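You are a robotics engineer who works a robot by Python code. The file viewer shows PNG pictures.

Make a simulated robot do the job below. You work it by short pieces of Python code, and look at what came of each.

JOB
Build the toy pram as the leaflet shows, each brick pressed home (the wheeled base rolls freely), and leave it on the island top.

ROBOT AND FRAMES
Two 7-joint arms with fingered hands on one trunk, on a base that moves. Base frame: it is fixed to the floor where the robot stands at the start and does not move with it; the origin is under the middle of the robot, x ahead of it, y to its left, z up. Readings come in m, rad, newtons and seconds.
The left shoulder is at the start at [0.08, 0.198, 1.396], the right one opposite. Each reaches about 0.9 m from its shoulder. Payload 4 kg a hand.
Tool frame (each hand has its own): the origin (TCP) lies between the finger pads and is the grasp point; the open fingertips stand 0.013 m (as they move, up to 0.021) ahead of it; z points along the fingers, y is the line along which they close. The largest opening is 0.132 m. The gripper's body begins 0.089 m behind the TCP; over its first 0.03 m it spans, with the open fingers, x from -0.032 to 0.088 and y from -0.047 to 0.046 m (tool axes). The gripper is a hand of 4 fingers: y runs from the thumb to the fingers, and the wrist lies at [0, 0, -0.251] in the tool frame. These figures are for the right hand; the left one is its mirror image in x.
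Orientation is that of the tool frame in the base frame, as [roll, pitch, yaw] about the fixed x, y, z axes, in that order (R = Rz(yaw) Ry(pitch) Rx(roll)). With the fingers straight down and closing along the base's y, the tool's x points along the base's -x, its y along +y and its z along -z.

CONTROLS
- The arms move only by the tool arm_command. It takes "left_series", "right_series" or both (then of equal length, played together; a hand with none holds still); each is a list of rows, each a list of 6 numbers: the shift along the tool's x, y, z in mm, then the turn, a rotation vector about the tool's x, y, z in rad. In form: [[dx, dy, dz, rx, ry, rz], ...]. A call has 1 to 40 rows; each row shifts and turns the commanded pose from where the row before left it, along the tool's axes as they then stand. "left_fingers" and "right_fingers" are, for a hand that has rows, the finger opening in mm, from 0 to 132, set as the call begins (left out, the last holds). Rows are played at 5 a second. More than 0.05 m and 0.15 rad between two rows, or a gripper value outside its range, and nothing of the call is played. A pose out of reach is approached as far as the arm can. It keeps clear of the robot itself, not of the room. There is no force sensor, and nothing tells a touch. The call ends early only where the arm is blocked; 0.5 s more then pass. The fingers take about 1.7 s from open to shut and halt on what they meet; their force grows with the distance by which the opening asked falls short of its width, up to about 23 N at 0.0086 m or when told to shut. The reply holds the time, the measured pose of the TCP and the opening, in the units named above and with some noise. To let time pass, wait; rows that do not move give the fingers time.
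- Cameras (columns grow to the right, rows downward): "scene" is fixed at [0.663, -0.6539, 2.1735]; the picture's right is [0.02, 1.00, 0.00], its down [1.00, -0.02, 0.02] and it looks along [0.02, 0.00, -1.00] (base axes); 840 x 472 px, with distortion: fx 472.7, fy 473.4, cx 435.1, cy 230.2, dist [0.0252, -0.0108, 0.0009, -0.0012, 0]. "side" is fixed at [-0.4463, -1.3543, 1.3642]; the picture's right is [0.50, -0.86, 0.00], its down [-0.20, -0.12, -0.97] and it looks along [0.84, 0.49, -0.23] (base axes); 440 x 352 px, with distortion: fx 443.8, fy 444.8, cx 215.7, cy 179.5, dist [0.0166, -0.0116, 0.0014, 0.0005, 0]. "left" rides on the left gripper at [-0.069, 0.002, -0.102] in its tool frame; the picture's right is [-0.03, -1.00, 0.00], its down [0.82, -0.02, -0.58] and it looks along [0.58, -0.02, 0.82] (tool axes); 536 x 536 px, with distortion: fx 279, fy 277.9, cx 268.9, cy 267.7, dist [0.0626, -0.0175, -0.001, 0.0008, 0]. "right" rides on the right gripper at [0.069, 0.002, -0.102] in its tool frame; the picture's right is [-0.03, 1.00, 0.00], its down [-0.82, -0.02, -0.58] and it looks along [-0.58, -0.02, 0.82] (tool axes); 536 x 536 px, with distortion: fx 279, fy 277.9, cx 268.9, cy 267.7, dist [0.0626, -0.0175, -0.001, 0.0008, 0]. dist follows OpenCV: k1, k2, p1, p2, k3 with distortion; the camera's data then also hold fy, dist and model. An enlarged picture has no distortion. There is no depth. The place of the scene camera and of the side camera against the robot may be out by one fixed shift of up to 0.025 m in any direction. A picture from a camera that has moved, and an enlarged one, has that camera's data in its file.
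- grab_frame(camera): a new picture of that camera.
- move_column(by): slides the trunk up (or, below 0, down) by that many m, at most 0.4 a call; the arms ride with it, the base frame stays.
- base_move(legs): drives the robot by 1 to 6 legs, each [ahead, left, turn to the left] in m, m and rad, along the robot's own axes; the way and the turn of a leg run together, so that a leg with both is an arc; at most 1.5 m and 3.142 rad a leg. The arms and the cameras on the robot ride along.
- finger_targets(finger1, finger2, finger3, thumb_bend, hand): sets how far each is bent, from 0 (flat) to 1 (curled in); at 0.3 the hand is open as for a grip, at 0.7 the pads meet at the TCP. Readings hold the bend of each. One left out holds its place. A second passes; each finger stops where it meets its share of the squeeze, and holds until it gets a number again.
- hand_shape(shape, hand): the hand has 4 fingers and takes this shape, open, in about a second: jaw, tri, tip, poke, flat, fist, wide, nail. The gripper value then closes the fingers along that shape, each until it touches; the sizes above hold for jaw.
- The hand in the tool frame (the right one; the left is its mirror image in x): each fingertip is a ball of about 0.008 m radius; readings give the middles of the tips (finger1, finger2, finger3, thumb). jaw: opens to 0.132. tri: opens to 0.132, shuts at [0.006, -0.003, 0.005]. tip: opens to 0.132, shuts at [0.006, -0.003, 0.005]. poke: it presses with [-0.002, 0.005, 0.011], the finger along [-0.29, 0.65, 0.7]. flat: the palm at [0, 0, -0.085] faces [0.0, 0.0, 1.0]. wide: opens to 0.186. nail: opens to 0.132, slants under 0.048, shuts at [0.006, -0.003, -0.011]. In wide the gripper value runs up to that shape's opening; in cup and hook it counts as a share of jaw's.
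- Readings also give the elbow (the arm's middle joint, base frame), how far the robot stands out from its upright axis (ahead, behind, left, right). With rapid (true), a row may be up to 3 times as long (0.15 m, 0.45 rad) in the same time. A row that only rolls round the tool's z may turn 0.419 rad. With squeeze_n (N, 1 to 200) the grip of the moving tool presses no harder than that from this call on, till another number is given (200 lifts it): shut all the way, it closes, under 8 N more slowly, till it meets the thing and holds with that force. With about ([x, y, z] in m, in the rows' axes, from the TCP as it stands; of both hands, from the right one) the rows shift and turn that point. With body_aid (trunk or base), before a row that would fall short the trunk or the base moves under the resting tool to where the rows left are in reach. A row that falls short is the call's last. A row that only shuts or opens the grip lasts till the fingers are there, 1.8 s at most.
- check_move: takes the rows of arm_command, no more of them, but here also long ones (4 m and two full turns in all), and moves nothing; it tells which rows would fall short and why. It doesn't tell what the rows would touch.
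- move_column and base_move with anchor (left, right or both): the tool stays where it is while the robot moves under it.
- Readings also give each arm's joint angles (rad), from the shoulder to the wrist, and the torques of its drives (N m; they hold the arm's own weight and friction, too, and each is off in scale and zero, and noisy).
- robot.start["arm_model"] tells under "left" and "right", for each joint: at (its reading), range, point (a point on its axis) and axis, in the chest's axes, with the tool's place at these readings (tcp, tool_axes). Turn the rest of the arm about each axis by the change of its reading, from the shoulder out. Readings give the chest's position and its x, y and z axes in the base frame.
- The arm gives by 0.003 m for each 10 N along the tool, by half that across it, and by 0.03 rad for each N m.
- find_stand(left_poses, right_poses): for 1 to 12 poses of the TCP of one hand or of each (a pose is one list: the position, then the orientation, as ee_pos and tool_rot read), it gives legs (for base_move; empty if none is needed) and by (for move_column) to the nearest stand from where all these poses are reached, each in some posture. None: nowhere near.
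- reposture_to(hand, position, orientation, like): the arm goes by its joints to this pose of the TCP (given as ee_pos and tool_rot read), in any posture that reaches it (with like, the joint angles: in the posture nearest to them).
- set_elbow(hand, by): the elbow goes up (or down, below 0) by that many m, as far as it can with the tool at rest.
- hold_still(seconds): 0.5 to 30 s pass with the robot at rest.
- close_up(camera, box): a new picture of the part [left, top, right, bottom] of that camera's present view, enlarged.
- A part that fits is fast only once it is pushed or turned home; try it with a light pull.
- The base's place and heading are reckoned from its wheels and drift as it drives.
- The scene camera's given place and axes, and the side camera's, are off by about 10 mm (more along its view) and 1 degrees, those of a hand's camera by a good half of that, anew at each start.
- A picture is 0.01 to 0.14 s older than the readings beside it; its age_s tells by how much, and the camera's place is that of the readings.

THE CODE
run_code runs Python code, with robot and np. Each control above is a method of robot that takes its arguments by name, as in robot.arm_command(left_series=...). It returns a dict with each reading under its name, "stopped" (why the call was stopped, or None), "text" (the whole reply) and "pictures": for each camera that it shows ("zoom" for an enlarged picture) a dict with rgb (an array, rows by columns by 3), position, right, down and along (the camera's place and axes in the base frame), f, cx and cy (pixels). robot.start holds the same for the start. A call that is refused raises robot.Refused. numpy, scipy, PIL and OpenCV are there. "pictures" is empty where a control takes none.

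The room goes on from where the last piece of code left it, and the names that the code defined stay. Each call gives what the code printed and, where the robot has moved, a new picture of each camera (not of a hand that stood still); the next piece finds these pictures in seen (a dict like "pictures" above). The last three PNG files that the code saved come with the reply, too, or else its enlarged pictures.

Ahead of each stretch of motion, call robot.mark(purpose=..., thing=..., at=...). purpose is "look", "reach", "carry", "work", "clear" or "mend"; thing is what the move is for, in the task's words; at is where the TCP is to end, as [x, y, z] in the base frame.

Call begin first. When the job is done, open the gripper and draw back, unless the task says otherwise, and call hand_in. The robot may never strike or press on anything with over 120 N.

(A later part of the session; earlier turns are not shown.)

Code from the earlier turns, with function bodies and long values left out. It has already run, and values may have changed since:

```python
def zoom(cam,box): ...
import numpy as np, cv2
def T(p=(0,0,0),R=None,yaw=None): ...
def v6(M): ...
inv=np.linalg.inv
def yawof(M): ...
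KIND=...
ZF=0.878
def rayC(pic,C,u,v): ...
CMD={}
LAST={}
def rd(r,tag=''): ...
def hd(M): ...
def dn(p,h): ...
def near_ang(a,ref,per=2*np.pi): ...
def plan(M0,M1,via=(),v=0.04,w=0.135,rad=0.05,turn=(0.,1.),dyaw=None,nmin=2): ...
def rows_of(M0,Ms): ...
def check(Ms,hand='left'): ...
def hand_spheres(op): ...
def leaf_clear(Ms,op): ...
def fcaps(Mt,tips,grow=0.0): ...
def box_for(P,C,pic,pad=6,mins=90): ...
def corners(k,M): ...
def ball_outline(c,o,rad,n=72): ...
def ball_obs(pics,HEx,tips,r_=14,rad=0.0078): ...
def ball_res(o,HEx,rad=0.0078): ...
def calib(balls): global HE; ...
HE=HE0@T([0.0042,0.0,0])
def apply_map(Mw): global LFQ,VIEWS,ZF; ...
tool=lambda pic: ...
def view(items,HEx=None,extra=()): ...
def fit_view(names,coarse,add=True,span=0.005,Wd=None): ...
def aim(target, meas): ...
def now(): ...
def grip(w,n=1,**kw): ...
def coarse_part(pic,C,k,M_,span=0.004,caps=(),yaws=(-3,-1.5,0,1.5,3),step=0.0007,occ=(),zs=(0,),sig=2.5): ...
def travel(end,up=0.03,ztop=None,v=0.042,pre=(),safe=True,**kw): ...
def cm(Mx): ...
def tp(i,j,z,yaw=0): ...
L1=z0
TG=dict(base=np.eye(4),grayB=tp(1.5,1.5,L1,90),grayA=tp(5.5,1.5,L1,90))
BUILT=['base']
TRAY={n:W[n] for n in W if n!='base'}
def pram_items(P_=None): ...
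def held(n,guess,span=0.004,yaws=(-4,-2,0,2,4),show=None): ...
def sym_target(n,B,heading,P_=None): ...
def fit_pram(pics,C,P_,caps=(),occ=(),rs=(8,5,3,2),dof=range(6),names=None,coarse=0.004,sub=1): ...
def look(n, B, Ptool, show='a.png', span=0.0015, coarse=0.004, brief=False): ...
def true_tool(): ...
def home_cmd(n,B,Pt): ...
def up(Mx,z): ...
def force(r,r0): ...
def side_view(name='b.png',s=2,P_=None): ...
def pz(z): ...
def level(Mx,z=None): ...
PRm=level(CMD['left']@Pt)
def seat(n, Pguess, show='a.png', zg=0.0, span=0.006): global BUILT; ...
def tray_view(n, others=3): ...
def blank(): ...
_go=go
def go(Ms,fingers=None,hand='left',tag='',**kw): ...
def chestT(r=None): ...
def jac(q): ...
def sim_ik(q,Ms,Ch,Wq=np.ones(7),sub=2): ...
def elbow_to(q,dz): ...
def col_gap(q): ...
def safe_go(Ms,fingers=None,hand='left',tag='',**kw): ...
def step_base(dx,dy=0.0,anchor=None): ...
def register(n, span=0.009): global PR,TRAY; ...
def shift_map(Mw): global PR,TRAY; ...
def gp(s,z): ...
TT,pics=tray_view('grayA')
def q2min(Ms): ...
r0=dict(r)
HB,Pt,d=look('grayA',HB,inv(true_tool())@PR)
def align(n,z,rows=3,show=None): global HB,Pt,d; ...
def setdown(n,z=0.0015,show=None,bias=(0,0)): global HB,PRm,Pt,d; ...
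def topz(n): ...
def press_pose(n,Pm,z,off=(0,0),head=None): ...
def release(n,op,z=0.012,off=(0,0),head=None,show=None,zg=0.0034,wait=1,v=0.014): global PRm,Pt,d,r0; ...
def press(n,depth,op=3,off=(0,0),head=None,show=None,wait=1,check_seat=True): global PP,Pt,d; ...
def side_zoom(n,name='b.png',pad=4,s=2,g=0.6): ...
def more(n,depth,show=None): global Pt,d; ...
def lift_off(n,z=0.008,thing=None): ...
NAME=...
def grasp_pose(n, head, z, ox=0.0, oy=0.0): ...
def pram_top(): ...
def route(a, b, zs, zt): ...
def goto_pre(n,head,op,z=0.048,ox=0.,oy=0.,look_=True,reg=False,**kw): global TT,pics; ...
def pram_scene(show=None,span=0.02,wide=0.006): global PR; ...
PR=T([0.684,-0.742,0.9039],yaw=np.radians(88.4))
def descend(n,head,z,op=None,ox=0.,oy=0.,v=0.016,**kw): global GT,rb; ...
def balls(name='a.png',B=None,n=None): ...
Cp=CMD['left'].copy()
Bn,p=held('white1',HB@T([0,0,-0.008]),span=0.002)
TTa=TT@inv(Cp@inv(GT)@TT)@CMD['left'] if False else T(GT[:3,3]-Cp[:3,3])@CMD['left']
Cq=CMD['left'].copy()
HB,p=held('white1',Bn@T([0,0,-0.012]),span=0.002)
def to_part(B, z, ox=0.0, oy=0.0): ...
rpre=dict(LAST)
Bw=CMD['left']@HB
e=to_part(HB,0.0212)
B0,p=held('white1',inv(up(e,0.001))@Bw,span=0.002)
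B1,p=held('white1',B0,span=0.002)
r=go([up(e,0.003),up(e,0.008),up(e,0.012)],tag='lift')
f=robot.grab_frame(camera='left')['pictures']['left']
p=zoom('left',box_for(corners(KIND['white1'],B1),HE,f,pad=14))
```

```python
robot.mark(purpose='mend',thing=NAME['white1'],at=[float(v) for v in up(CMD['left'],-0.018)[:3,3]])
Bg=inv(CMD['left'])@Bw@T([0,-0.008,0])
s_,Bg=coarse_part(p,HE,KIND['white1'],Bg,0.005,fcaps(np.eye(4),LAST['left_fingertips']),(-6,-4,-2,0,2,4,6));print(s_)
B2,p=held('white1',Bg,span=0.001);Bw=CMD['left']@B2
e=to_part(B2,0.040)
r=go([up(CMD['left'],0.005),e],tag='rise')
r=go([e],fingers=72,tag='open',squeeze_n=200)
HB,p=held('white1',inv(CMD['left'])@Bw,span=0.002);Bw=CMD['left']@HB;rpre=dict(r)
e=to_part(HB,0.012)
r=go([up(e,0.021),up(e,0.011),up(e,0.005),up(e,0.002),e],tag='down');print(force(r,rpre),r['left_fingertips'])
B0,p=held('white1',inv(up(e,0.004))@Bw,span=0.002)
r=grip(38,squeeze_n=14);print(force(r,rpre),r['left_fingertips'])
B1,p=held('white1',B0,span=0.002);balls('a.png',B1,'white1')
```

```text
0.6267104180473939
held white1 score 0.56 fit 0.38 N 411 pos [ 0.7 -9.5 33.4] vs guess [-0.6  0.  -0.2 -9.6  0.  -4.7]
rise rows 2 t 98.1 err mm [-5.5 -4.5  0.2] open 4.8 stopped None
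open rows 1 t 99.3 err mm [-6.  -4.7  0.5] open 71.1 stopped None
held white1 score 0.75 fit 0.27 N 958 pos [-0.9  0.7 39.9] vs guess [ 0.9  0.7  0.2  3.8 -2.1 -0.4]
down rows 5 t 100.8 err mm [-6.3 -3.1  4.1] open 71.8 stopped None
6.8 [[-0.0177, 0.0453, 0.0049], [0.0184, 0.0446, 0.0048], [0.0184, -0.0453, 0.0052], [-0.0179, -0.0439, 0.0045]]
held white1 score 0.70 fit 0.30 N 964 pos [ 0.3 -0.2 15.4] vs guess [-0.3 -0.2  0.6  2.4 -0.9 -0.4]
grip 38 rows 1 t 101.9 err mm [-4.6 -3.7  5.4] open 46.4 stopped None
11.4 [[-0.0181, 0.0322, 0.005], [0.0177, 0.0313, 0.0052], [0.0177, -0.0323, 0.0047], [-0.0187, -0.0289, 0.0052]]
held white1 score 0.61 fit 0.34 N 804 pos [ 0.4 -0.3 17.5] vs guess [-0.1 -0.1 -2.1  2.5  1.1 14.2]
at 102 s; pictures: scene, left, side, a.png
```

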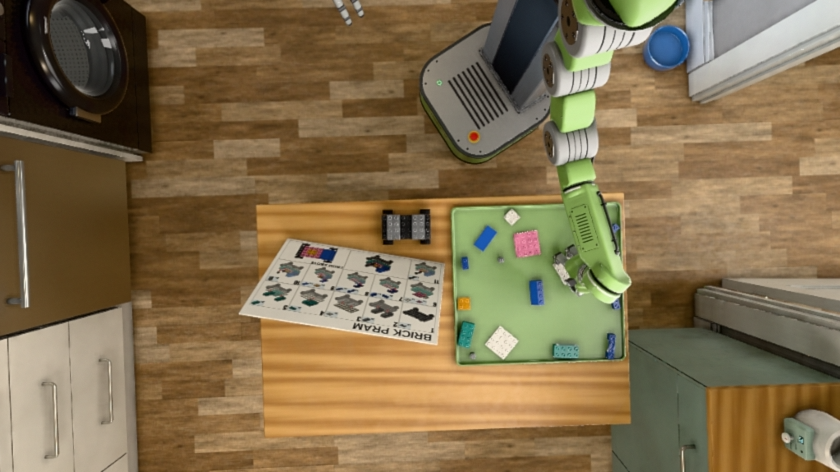

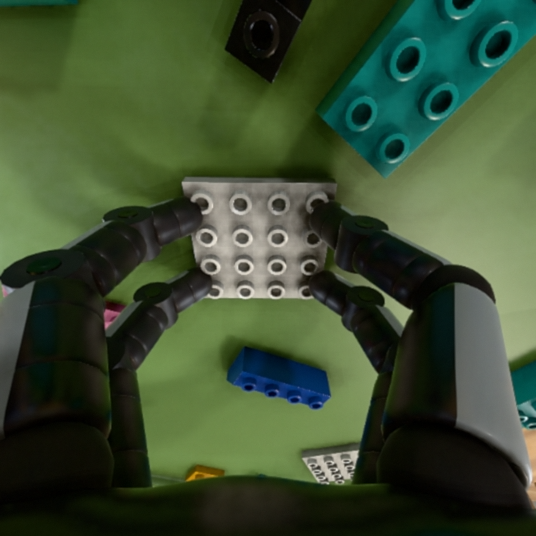

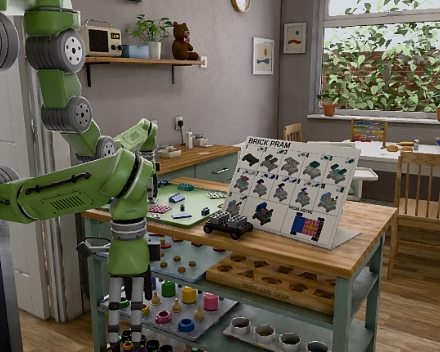

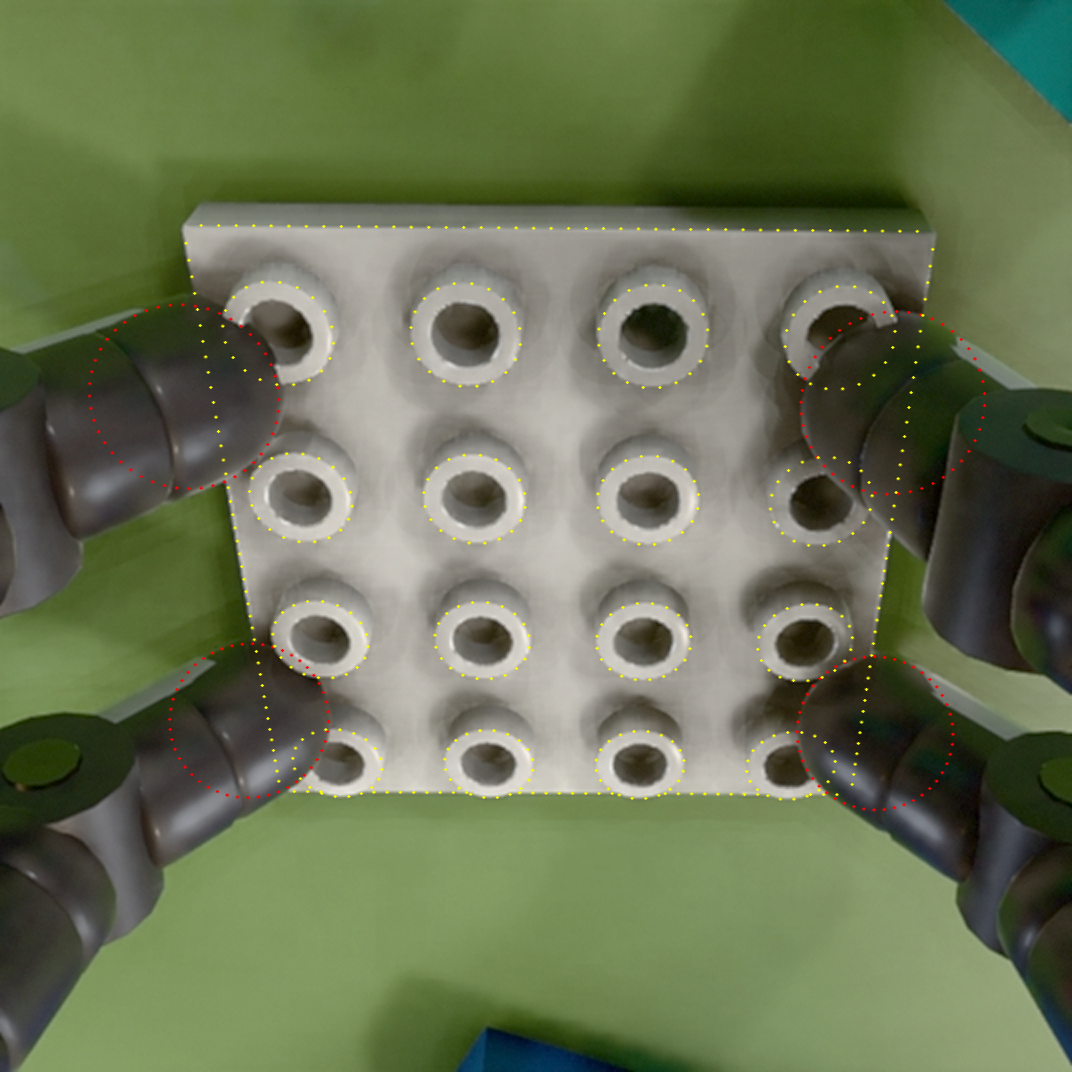

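```python
def lifted(n,B,zs=(0,.002,.004,.006,.008,.01)):
    f=robot.grab_frame(camera='left')['pictures']['left'];p=zoom('left',box_for(corners(KIND[n],B),HE,f,pad=18));caps=fcaps(np.eye(4),LAST['left_fingertips'])
    S=[coarse_part(p,HE,KIND[n],B@T([0,0,-z]),0.003,caps,yaws=(-2,0,2)) for z in zs];print('sunk?',[(z,round(float(s[0]),2)) for z,s in zip(zs,S)]);return max(S,key=lambda s:s[0])[1]
robot.mark(purpose='carry',thing=NAME['white1'],at=[0.682,-0.774,0.955])
r=go([up(e,0.004),up(e,0.009),up(e,0.014)],tag='lift');print(r['left_fingertips'])
Bg=lifted('white1',B1);B2,p=held('white1',Bg,span=0.001);balls('a.png',B2,'white1')
```

```text
lift rows 3 t 103.0 err mm [-6.2 -3.1  0.6] open 45.9 stopped None
[[-0.0181, 0.0322, 0.005], [0.0177, 0.0313, 0.0052], [0.0177, -0.0323, 0.0047], [-0.0187, -0.0289, 0.0052]]
sunk? [(0, 0.69), (0.002, 0.62), (0.004, 0.44), (0.006, 0.34), (0.008, 0.23), (0.01, 0.17)]
held white1 score 0.65 fit 0.32 N 802 pos [ 0.4 -0.4 17.7] vs guess [-0.5  0.1 -0.2  0.2  0.1 -1.4]
at 103 s; pictures: scene, left, side, a.png
```

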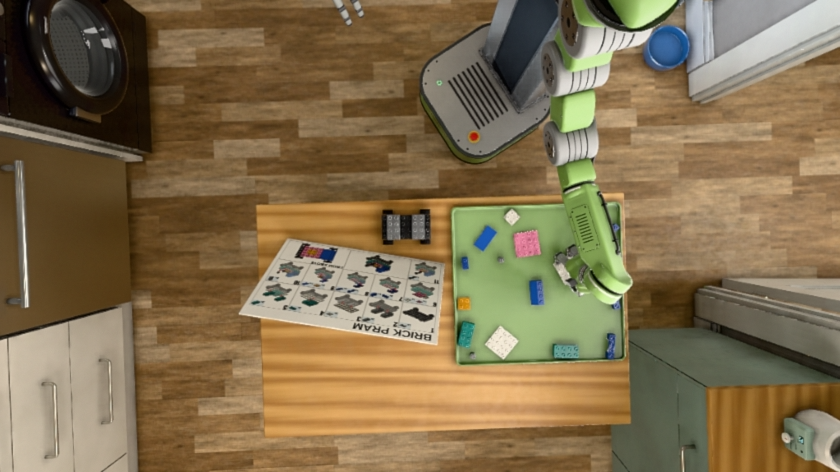

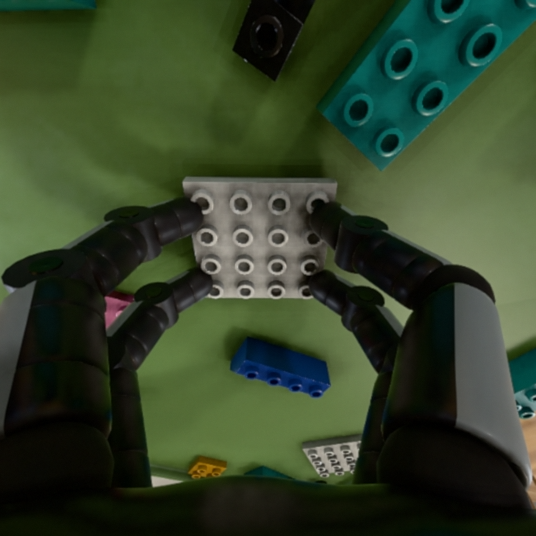

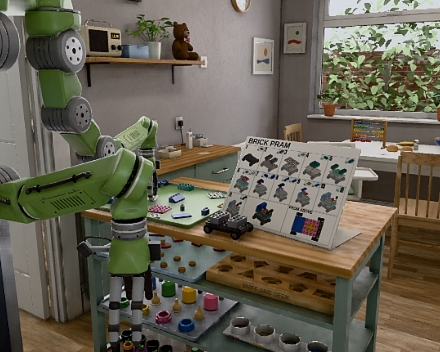

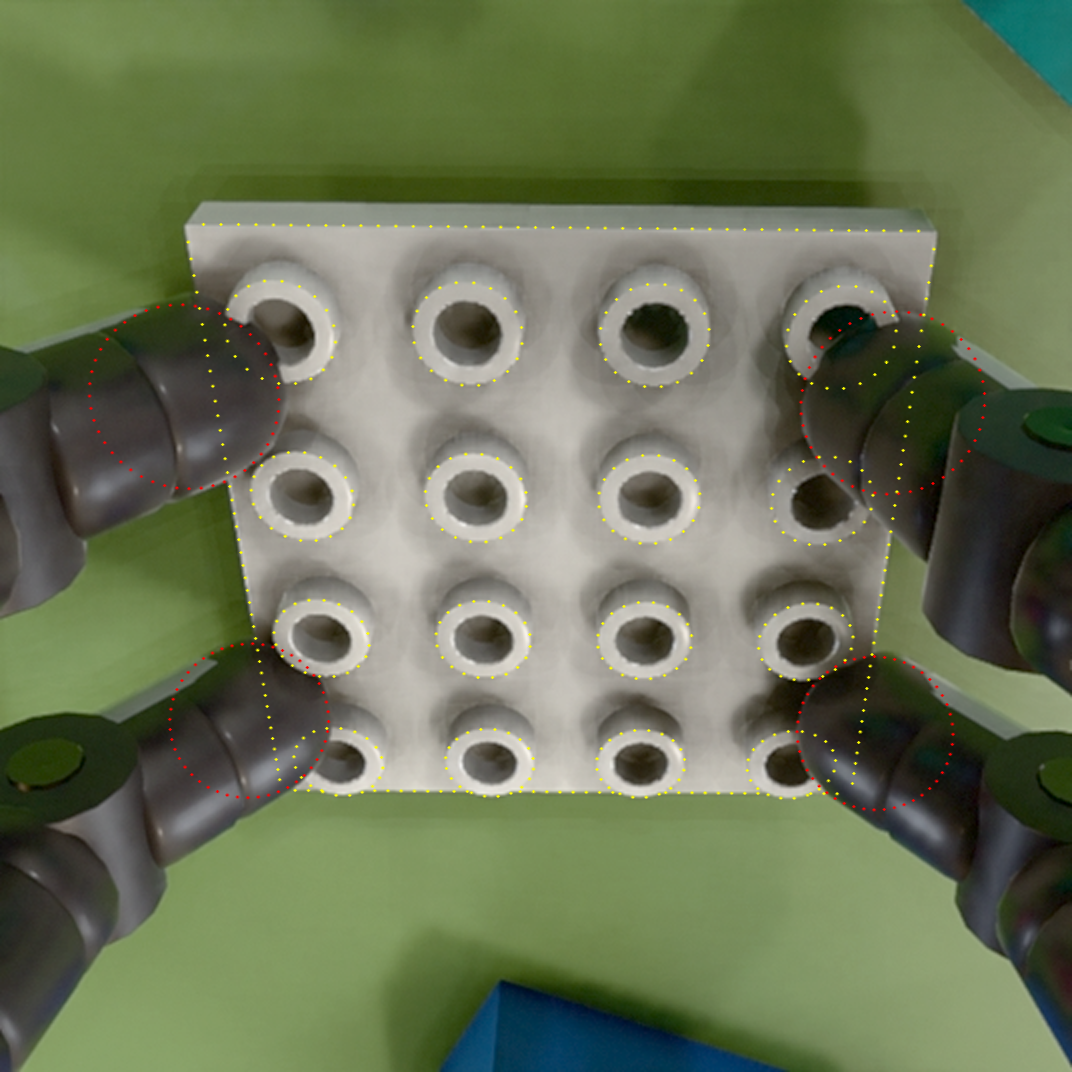

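```python
def carry(n,head,z=0.009,lift=0.05,show='a.png',v=0.042,**kw):
    global HB,Pt,d,r0
    pram_scene();sym_target(n,HB,head)
    end=cm(PR@TG[n]@T([0,0,z])@inv(HB));a=CMD['left'][:3,3];b=end[:3,3];hb=HB[2,3]
    zt=max(ZF+0.024+0.014+hb,a[2]+0.005);zs=max(b[2]+0.016,pram_top()+hb+0.016)
    via=route(b,a,zs,zt)[::-1]
    Ms=plan(CMD['left'],end,via,v=v,rad=0.06,turn=(0.08,0.88));lc=leaf_clear(Ms,LAST['left_opening']);q2=q2min(Ms);print('rows',len(Ms),'leaflet',round(lc,3),'q2',q2,'heading',round(np.degrees(hd(end)),1));assert lc>0.012 and q2>-0.64
    robot.mark(purpose='carry',thing=NAME[n],at=[float(x) for x in b])
    r=safe_go(Ms,tag='hover '+n,**kw);r0=dict(r)
    HB,Pt,d=look(n,HB,inv(true_tool())@PR,show=show,span=0.003);print(' true-cmd',np.round(((PR@inv(Pt))[:3,3]-CMD['left'][:3,3])*1000,1))
    robot.mark(purpose='work',thing=NAME[n],at=[float(x) for x in b-[0,0,z]]);return r
for n in('grayA','grayB'): TG[n][2,3]-=0.0002
L2=L1+0.0190;L3=L2+0.0063;L4=L3+0.0191;L5=L4+0.0191;L6=L5+0.0191
TG['white1']=tp(1.5,1.5,L2);TG['white2']=tp(5.5,1.5,L2)
OFF=np.array([0.0012,0.002,0.0]);HB=B2
r=carry('white1',88)
```

```text
scene pram: score 0.63 fit 0.26/2140 [ 0.6825 -0.7419  0.9039] 87.06
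rows 14 leaflet 0.05 q2 -0.09 heading 86.3
hover white1 rows 14 t 106.4 err mm [-5.2 -3.4  1.1] open 45.6 stopped None
held white1 score 0.61 fit 0.31 N 743 pos [ 0.4 -0.6 17.9] vs guess [ 0.  -0.2 -0.2 -0.1 -1.  -4.1]
pram fit 0.31 N 1110 sd [0.04 0.05 0.11 2.29 1.9  0.8 ] | part off (pram axes) mm [ 0.64  0.33 10.32] mrad [ 1.   0.7 -4.5]
 true-cmd [-1.7 -1.3  1.5]
at 106 s; pictures: scene, left, side, a.png
```

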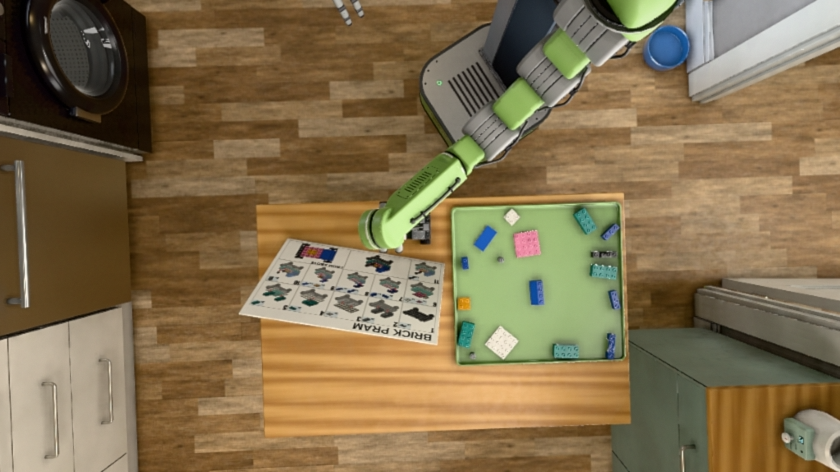

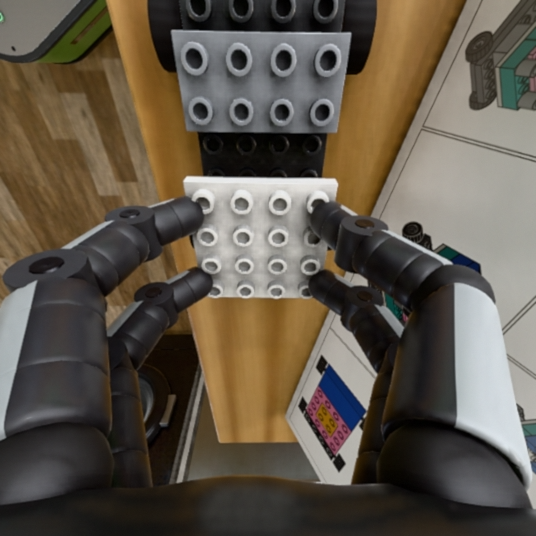

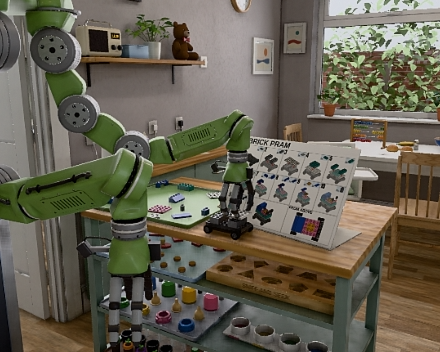

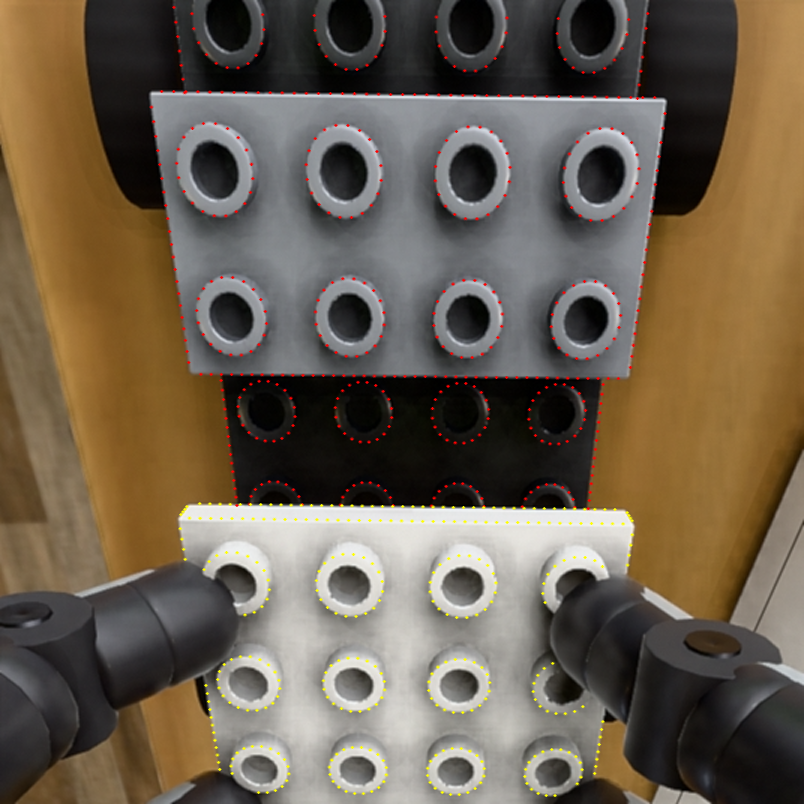

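```python
r=setdown('white1');side_zoom('white1');
```

```text
set down rows 4 t 107.6 err mm [-5.9 -4.   4.2] open 45.6 stopped None
held white1 score 0.62 fit 0.29 N 784 pos [ 0.3 -0.6 18. ] vs guess [ 0.1  0.  -0.6 -1.7 -0.5 -4.1]
pram fit 0.27 N 1021 sd [0.04 0.05 0.1  2.32 1.86 0.85] | part off (pram axes) mm [-0.27  0.01  3.21] mrad [-3.5  1.7 -2.1]
F 5.0
at 108 s; pictures: scene, left, side, b.png
```

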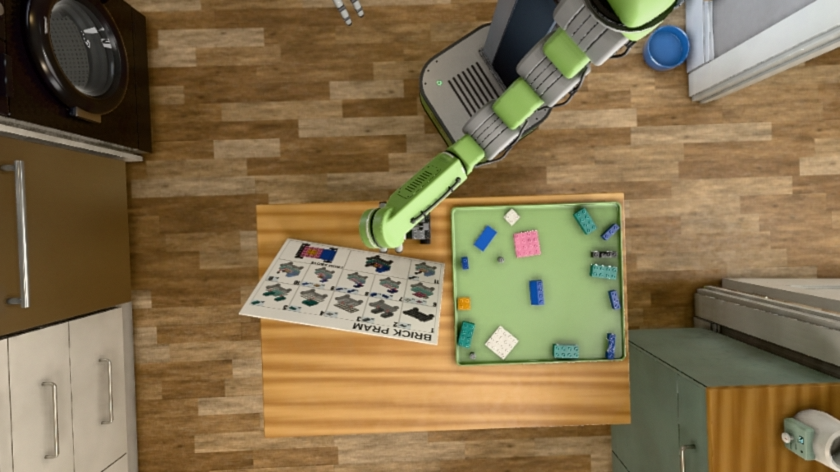

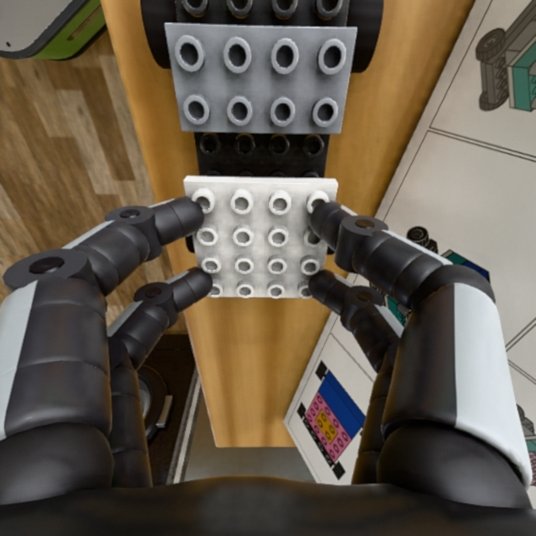

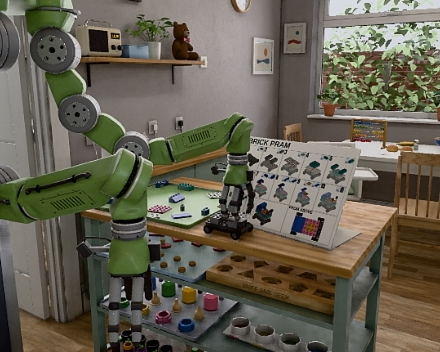

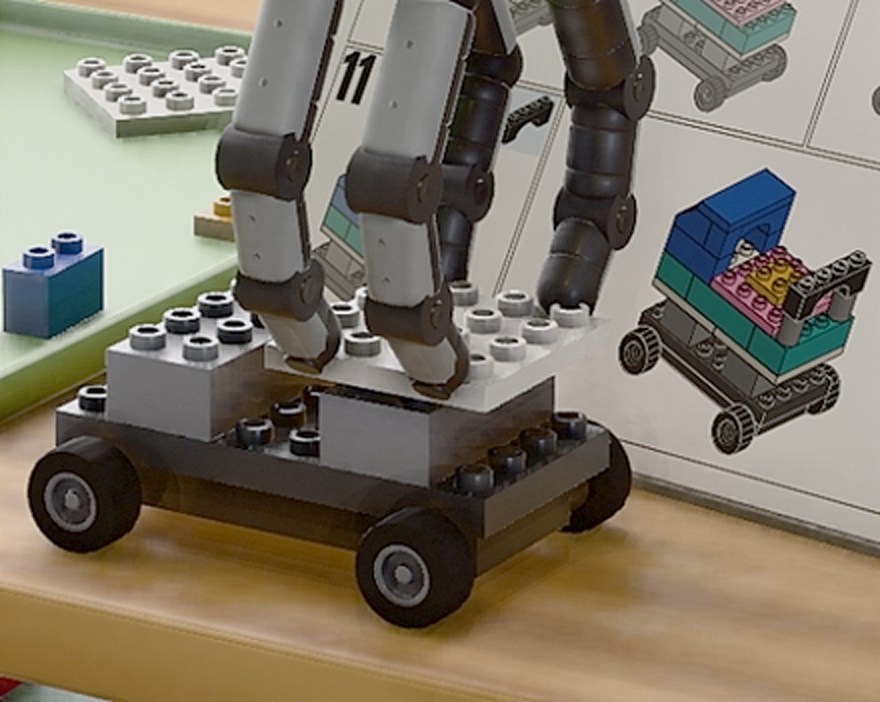

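```python
def push(n,dz,show=None,step=0.004):
    global HB,Pt,d
    Cp=CMD['left'].copy();k=int(np.ceil(dz/step))
    r=go([up(Cp,-x) for x in np.linspace(0,dz,k+1)[1:]],tag='push');print(' F',force(r,r0),r['left_fingertips'])
    HB,Pt,d=look(n,HB,T([0,0,-0.002])@Pt,show=show,span=0.002,coarse=0.003);print(' give/roll',np.round(v6(inv(PRm)@CMD['left']@Pt)*1000,1));return r
r=push('white1',0.018);side_zoom('white1');
```

```text
push rows 5 t 108.8 err mm [-6.5 -8.2 18.7] open 45.7 stopped None
time_s: 108.8
left_ee_pos: [0.6755, -0.7802, 0.9478]
left_tool_rot: [-3.139, -0.01, -1.624]
left_opening: 0.0457
left_shape: jaw
left_bend: [0.56, 0.56, 0.55, 0.57]
left_fingertips: [[-0.0181, 0.0322, 0.005], [0.0173, 0.0314, 0.0041], [0.0177, -0.0323, 0.0047], [-0.0187, -0.0289, 0.0052]]
left_joint angles: [0.168, 0.314, 0.374, 1.155, 2.295, 2.316, -0.012]
left_joint torques: [1.19, 1.08, 0.19, 0.63, -0.44, -1.32, 0.24]
left_elbow: [0.4873, -0.5404, 1.1491]
right_ee_pos: [0.0785, -0.8752, 0.9417]
right_tool_rot: [3.139, -0.002, 2.115]
right_opening: 0.132
right_shape: jaw
right_bend: [0.3, 0.3, 0.3, 0.3]
right_fingertips: [[0.0183, 0.0737, 0.0052], [-0.0182, 0.0734, 0.0047], [-0.018, -0.0738, 0.0047], [0.0184, -0.0743, 0.0053]]
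right_joint angles: [0.318, -0.658, 1.018, 1.503, 2.248, 2.374, 0.328]
right_joint torques: [-0.04, 4.82, 9.86, 6.83, -0.04, -0.02, 0.08]
right_elbow: [0.0205, -0.5782, 1.1393]
left joints allow a turn about the tool's z of: [3.142, -2.967]
trunk travel left (down, up): [-0.828, 0.012]
robot x, y, heading: [0.1615, -0.4224, -1.059]
stands out: [0.623, 0.275, 0.348, 0.375]
chest position: [0.1548, -0.4225, 1.417]
chest axes: [[0.4893, -0.8721, 0.0018], [0.8721, 0.4893, 0.002], [-0.0026, 0.0006, 1.0]]
 F 29.5 [[-0.0181, 0.0322, 0.005], [0.0173, 0.0314, 0.0041], [0.0177, -0.0323, 0.0047], [-0.0187, -0.0289, 0.0052]]
held white1 score 0.62 fit 0.30 N 801 pos [ 0.3 -0.6 17.7] vs guess [ 0.   0.   0.3  3.5 -4.3 -0.4]
pram fit 0.30 N 998 sd [0.04 0.05 0.1  2.28 1.86 0.86] | part off (pram axes) mm [-0.31 -0.   -0.24] mrad [-2.9  5.6 -2. ]
 give/roll [  0.7   0.1 -15.7   4.8 -10.4  -2.6]
at 109 s; pictures: scene, left, side, b.png
```

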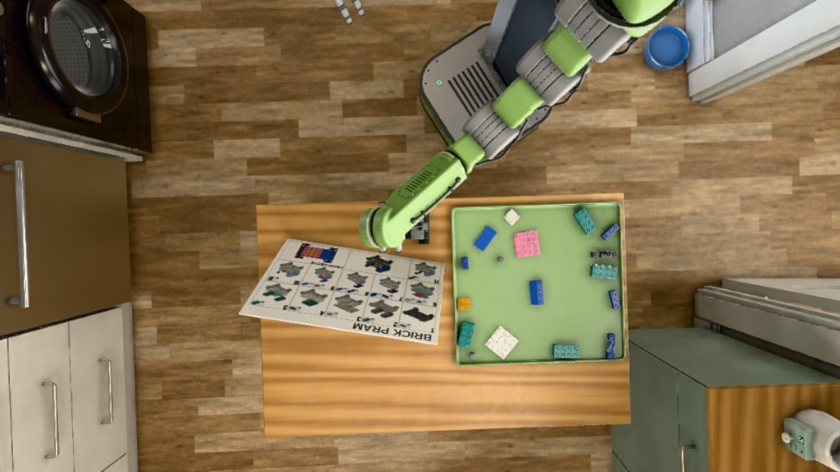

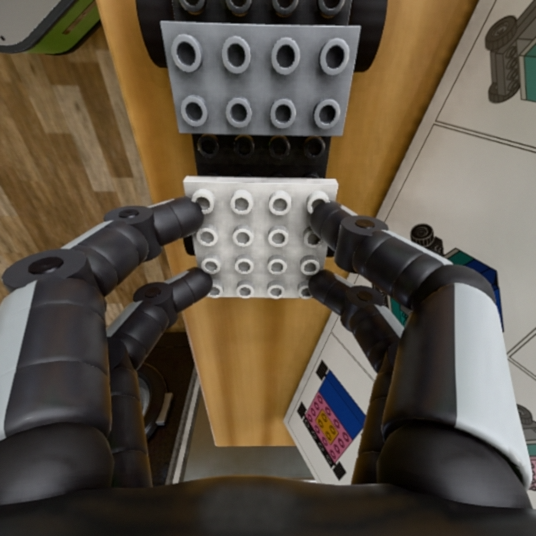

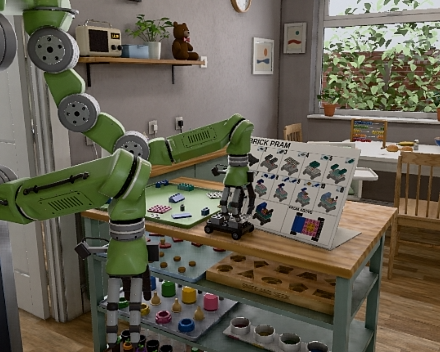

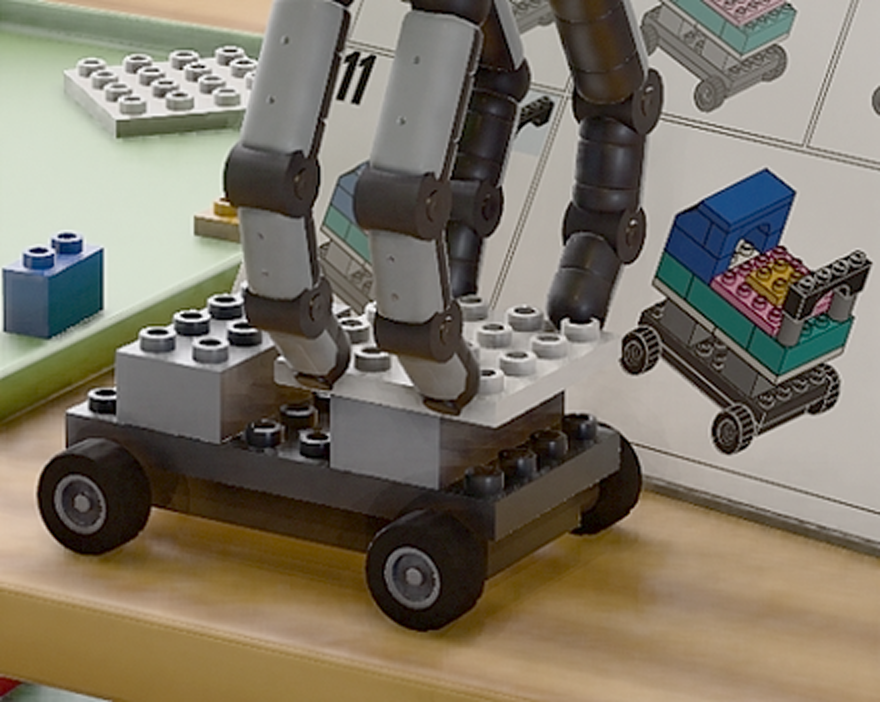

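```python
_g0=_go
def _go(Ms,fingers=None,hand='left',tag='',**kw):
    rows=rows_of(CMD[hand],Ms);assert len(rows)<=40,len(rows)
    a={hand+'_series':rows};a.update(kw)
    if fingers is not None: a[hand+'_fingers']=float(fingers)
    r=robot.arm_command(**a);CMD[hand]=Ms[-1].copy();rd(r,tag)
    print(tag,'rows',len(rows),'t',r['time_s'],'err',np.round((r[hand+'_ee_pos']-CMD[hand][:3,3])*1000,1),'open',round(r[hand+'_opening']*1000,1),r['stopped'] or '');return r
def unload_release(n,op,rise=0.02,keep=0.001):
    # back to just touching, then open while starting to rise
    give=-v6(inv(PRm)@CMD['left']@Pt)[2];Cp=CMD['left'].copy();dz=give-keep;k=max(1,int(np.ceil(dz/0.007)))
    robot.mark(purpose='clear',thing=NAME[n],at=[float(v) for v in up(Cp,give+rise)[:3,3]])
    r=go([up(Cp,x) for x in np.linspace(0,dz,k+1)[1:]],tag='unload')
    r=go([CMD['left'].copy()],fingers=op,tag='open',squeeze_n=200)
    if n not in BUILT: BUILT.append(n)
    TRAY.pop(n,None);return r
def goto_pre(n,head,op,z=0.048,ox=0.,oy=0.,step=0.0,rise=0.0,**kw):
    global TT,pics
    pre=T([-step,0,0])@cm(grasp_pose(n,head,z,ox,oy));P0=[up(CMD['left'],x) for x in ([0.005,0.016] if rise else [])];M0=P0[-1] if P0 else CMD['left'];a=M0[:3,3];b=pre[:3,3]
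    via=route(a,b,max(a[2]+0.02,pram_top()+0.04),max(b[2]+0.014,0.945)) if a[1]<-0.62 else [[b[0],b[1],b[2]+0.005]]
    Ms=P0+plan(M0,pre,via,rad=0.06,turn=(0.1,0.92));lc=leaf_clear(Ms,max(LAST['left_opening'],(op or 0)/1000));q2=q2min(Ms);print('rows',len(Ms),'leaflet',round(lc,3),'q2',q2,'heading',round(np.degrees(hd(pre)),1));assert lc>0.012 and q2>-0.64
    robot.mark(purpose='reach',thing=NAME[n],at=[float(v) for v in up(pre,0.016-z)[:3,3]+[step,0,0]])
    r=safe_go(Ms,fingers=op,tag='pre '+n,squeeze_n=200,**kw)
    if step: r=step_base(step);TT,pics=register(n)
    else: TT,pics=tray_view(n)
    return r
unload_release('white1',72)
r=goto_pre('white2',47,None,step=0.10,rise=1);print(r['left_joint angles'],r['chest position'])
ps=pram_scene();side_zoom('white1');
```

```text
unload rows 3 t 109.8 err [-7.4 -4.4  4.2] open 45.9 
open rows 1 t 111.8 err [-7.1 -5.   0.8] open 72.5 
rows 14 leaflet 0.032 q2 -0.02 heading 47.1
pre white2 rows 14 t 115.8 err [-6.2 -4.2 -0.5] open 72.4 
base None [ 0.2626 -0.4197 -1.065 ] 117.5
 cmd vs readings [-1.8  2.2  4.  -3.   4.9 -5.7] [-0.1 -0.2  2.3 -3.6  5.  -5.8]
register 0.63 [-0.005  -0.0022  0.0015]
tray view ['white2', 'teal4', 'yellow', 'blue2', 'teal2'] score 0.70 fit 0.39 true-cmd [-1.6 -2.2 -1.9] [-6.6  4.2 -3.3] part moved [-0.   0.  -1.4]
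[0.846, 0.506, 0.379, 0.782, 2.456, 2.049, -1.223] [0.2669, -0.4246, 1.4162]
scene pram: score 0.70 fit 0.23/2231 [ 0.6768 -0.7427  0.9073] 86.76
at 118 s; pictures: scene, right, left, side, b.png
```

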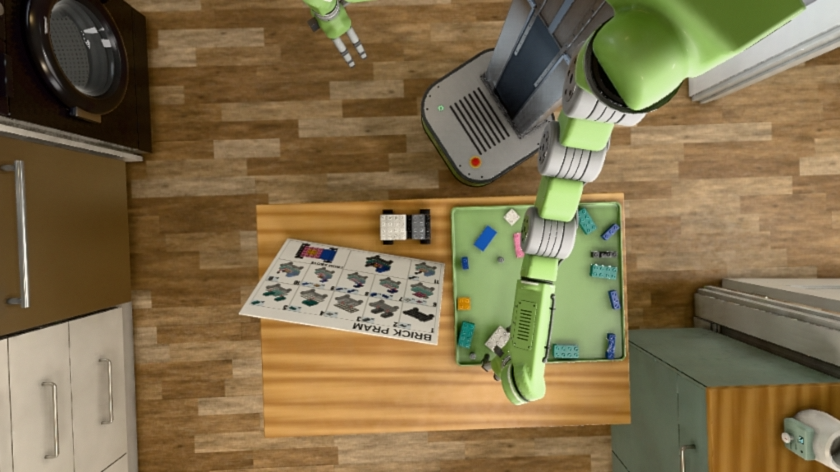

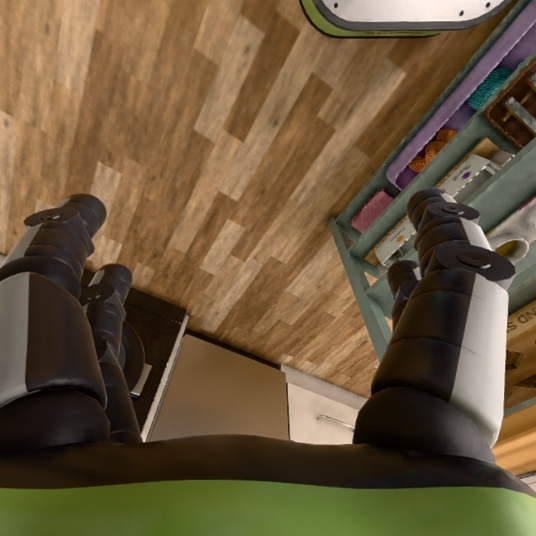

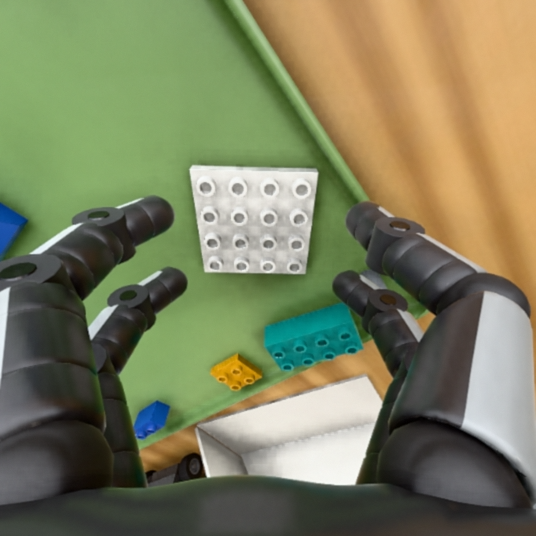

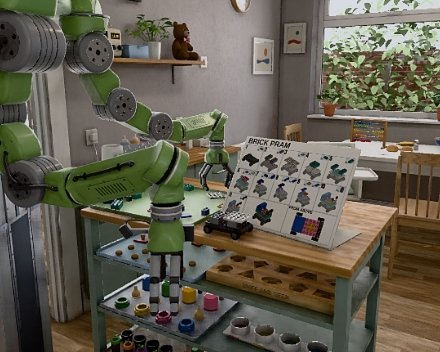

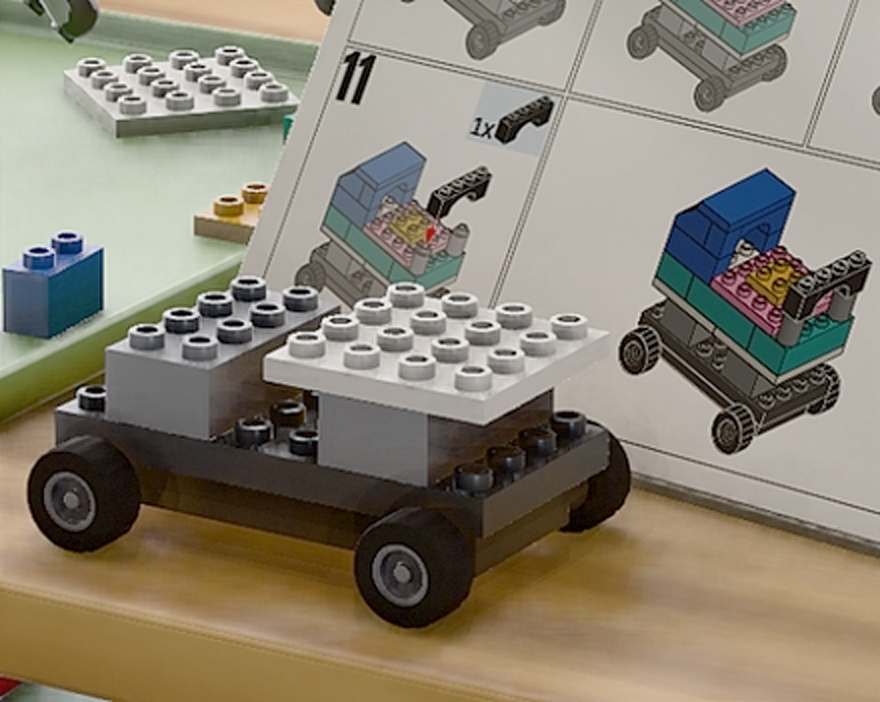

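```python
CMD['left'][:3,:3]=TT[:3,:3]
def pick(n,head,z,close,sq,op=None,ox=0.,oy=0.,hb=None,show=None,v=0.016):
    global HB
    rpre=dict(LAST);r=descend(n,head,z,op,ox,oy,v=v);F0=force(r,rpre)
    r=grip(close,squeeze_n=sq);print(' F',F0,force(r,rpre),r['left_fingertips'])
    HB,p=held(n,inv(up(GT,(hb or z)-z))@TRAY[n],span=0.003)
    if show: balls(show,HB,n)
    return r
r=pick('white2',47,0.012,38,14,hb=0.0175,show='a.png')
assert HB[2,3]<0.0192 and 0.043<r['left_opening']<0.05
r=carry('white2',88,z=0.011,show='b.png')
```

```text
down rows 5 t 119.0 err [-4.8 -2.7 -0.1] open 72.2 
grip 38 rows 1 t 119.9 err [-3.9 -1.3  1.3] open 47.5 
 F 1.1 4.0 [[-0.0176, 0.033, 0.0054], [0.0177, 0.0323, 0.0047], [0.0183, -0.032, 0.0051], [-0.018, -0.0301, 0.0054]]
held white2 score 0.60 fit 0.35 N 819 pos [-1.4 -0.5 17.4] vs guess [ 1.4 -0.5  0.1  4.   9.3  5.8]
scene pram: score 0.66 fit 0.24/2231 [ 0.6768 -0.7427  0.9073] 86.76
rows 13 leaflet 0.044 q2 -0.35 heading 86.4
hover white2 rows 13 t 123.6 err [-3.3 -3.7 -2.3] open 45.7 
held white2 score 0.59 fit 0.29 N 763 pos [-1.4 -0.5 18. ] vs guess [-0.   0.  -0.6 -0.1 -2.9 -4.1]
pram fit 0.52 N 1269 sd [0.17 0.07 0.16 2.69 2.33 1.22] | part off (pram axes) mm [-1.54  2.94 10.83] mrad [-2.5  5.3 -6.7]
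 true-cmd [-4.2 -3.2  0.4]
at 124 s; pictures: scene, right, left, side, a.png, b.png
```

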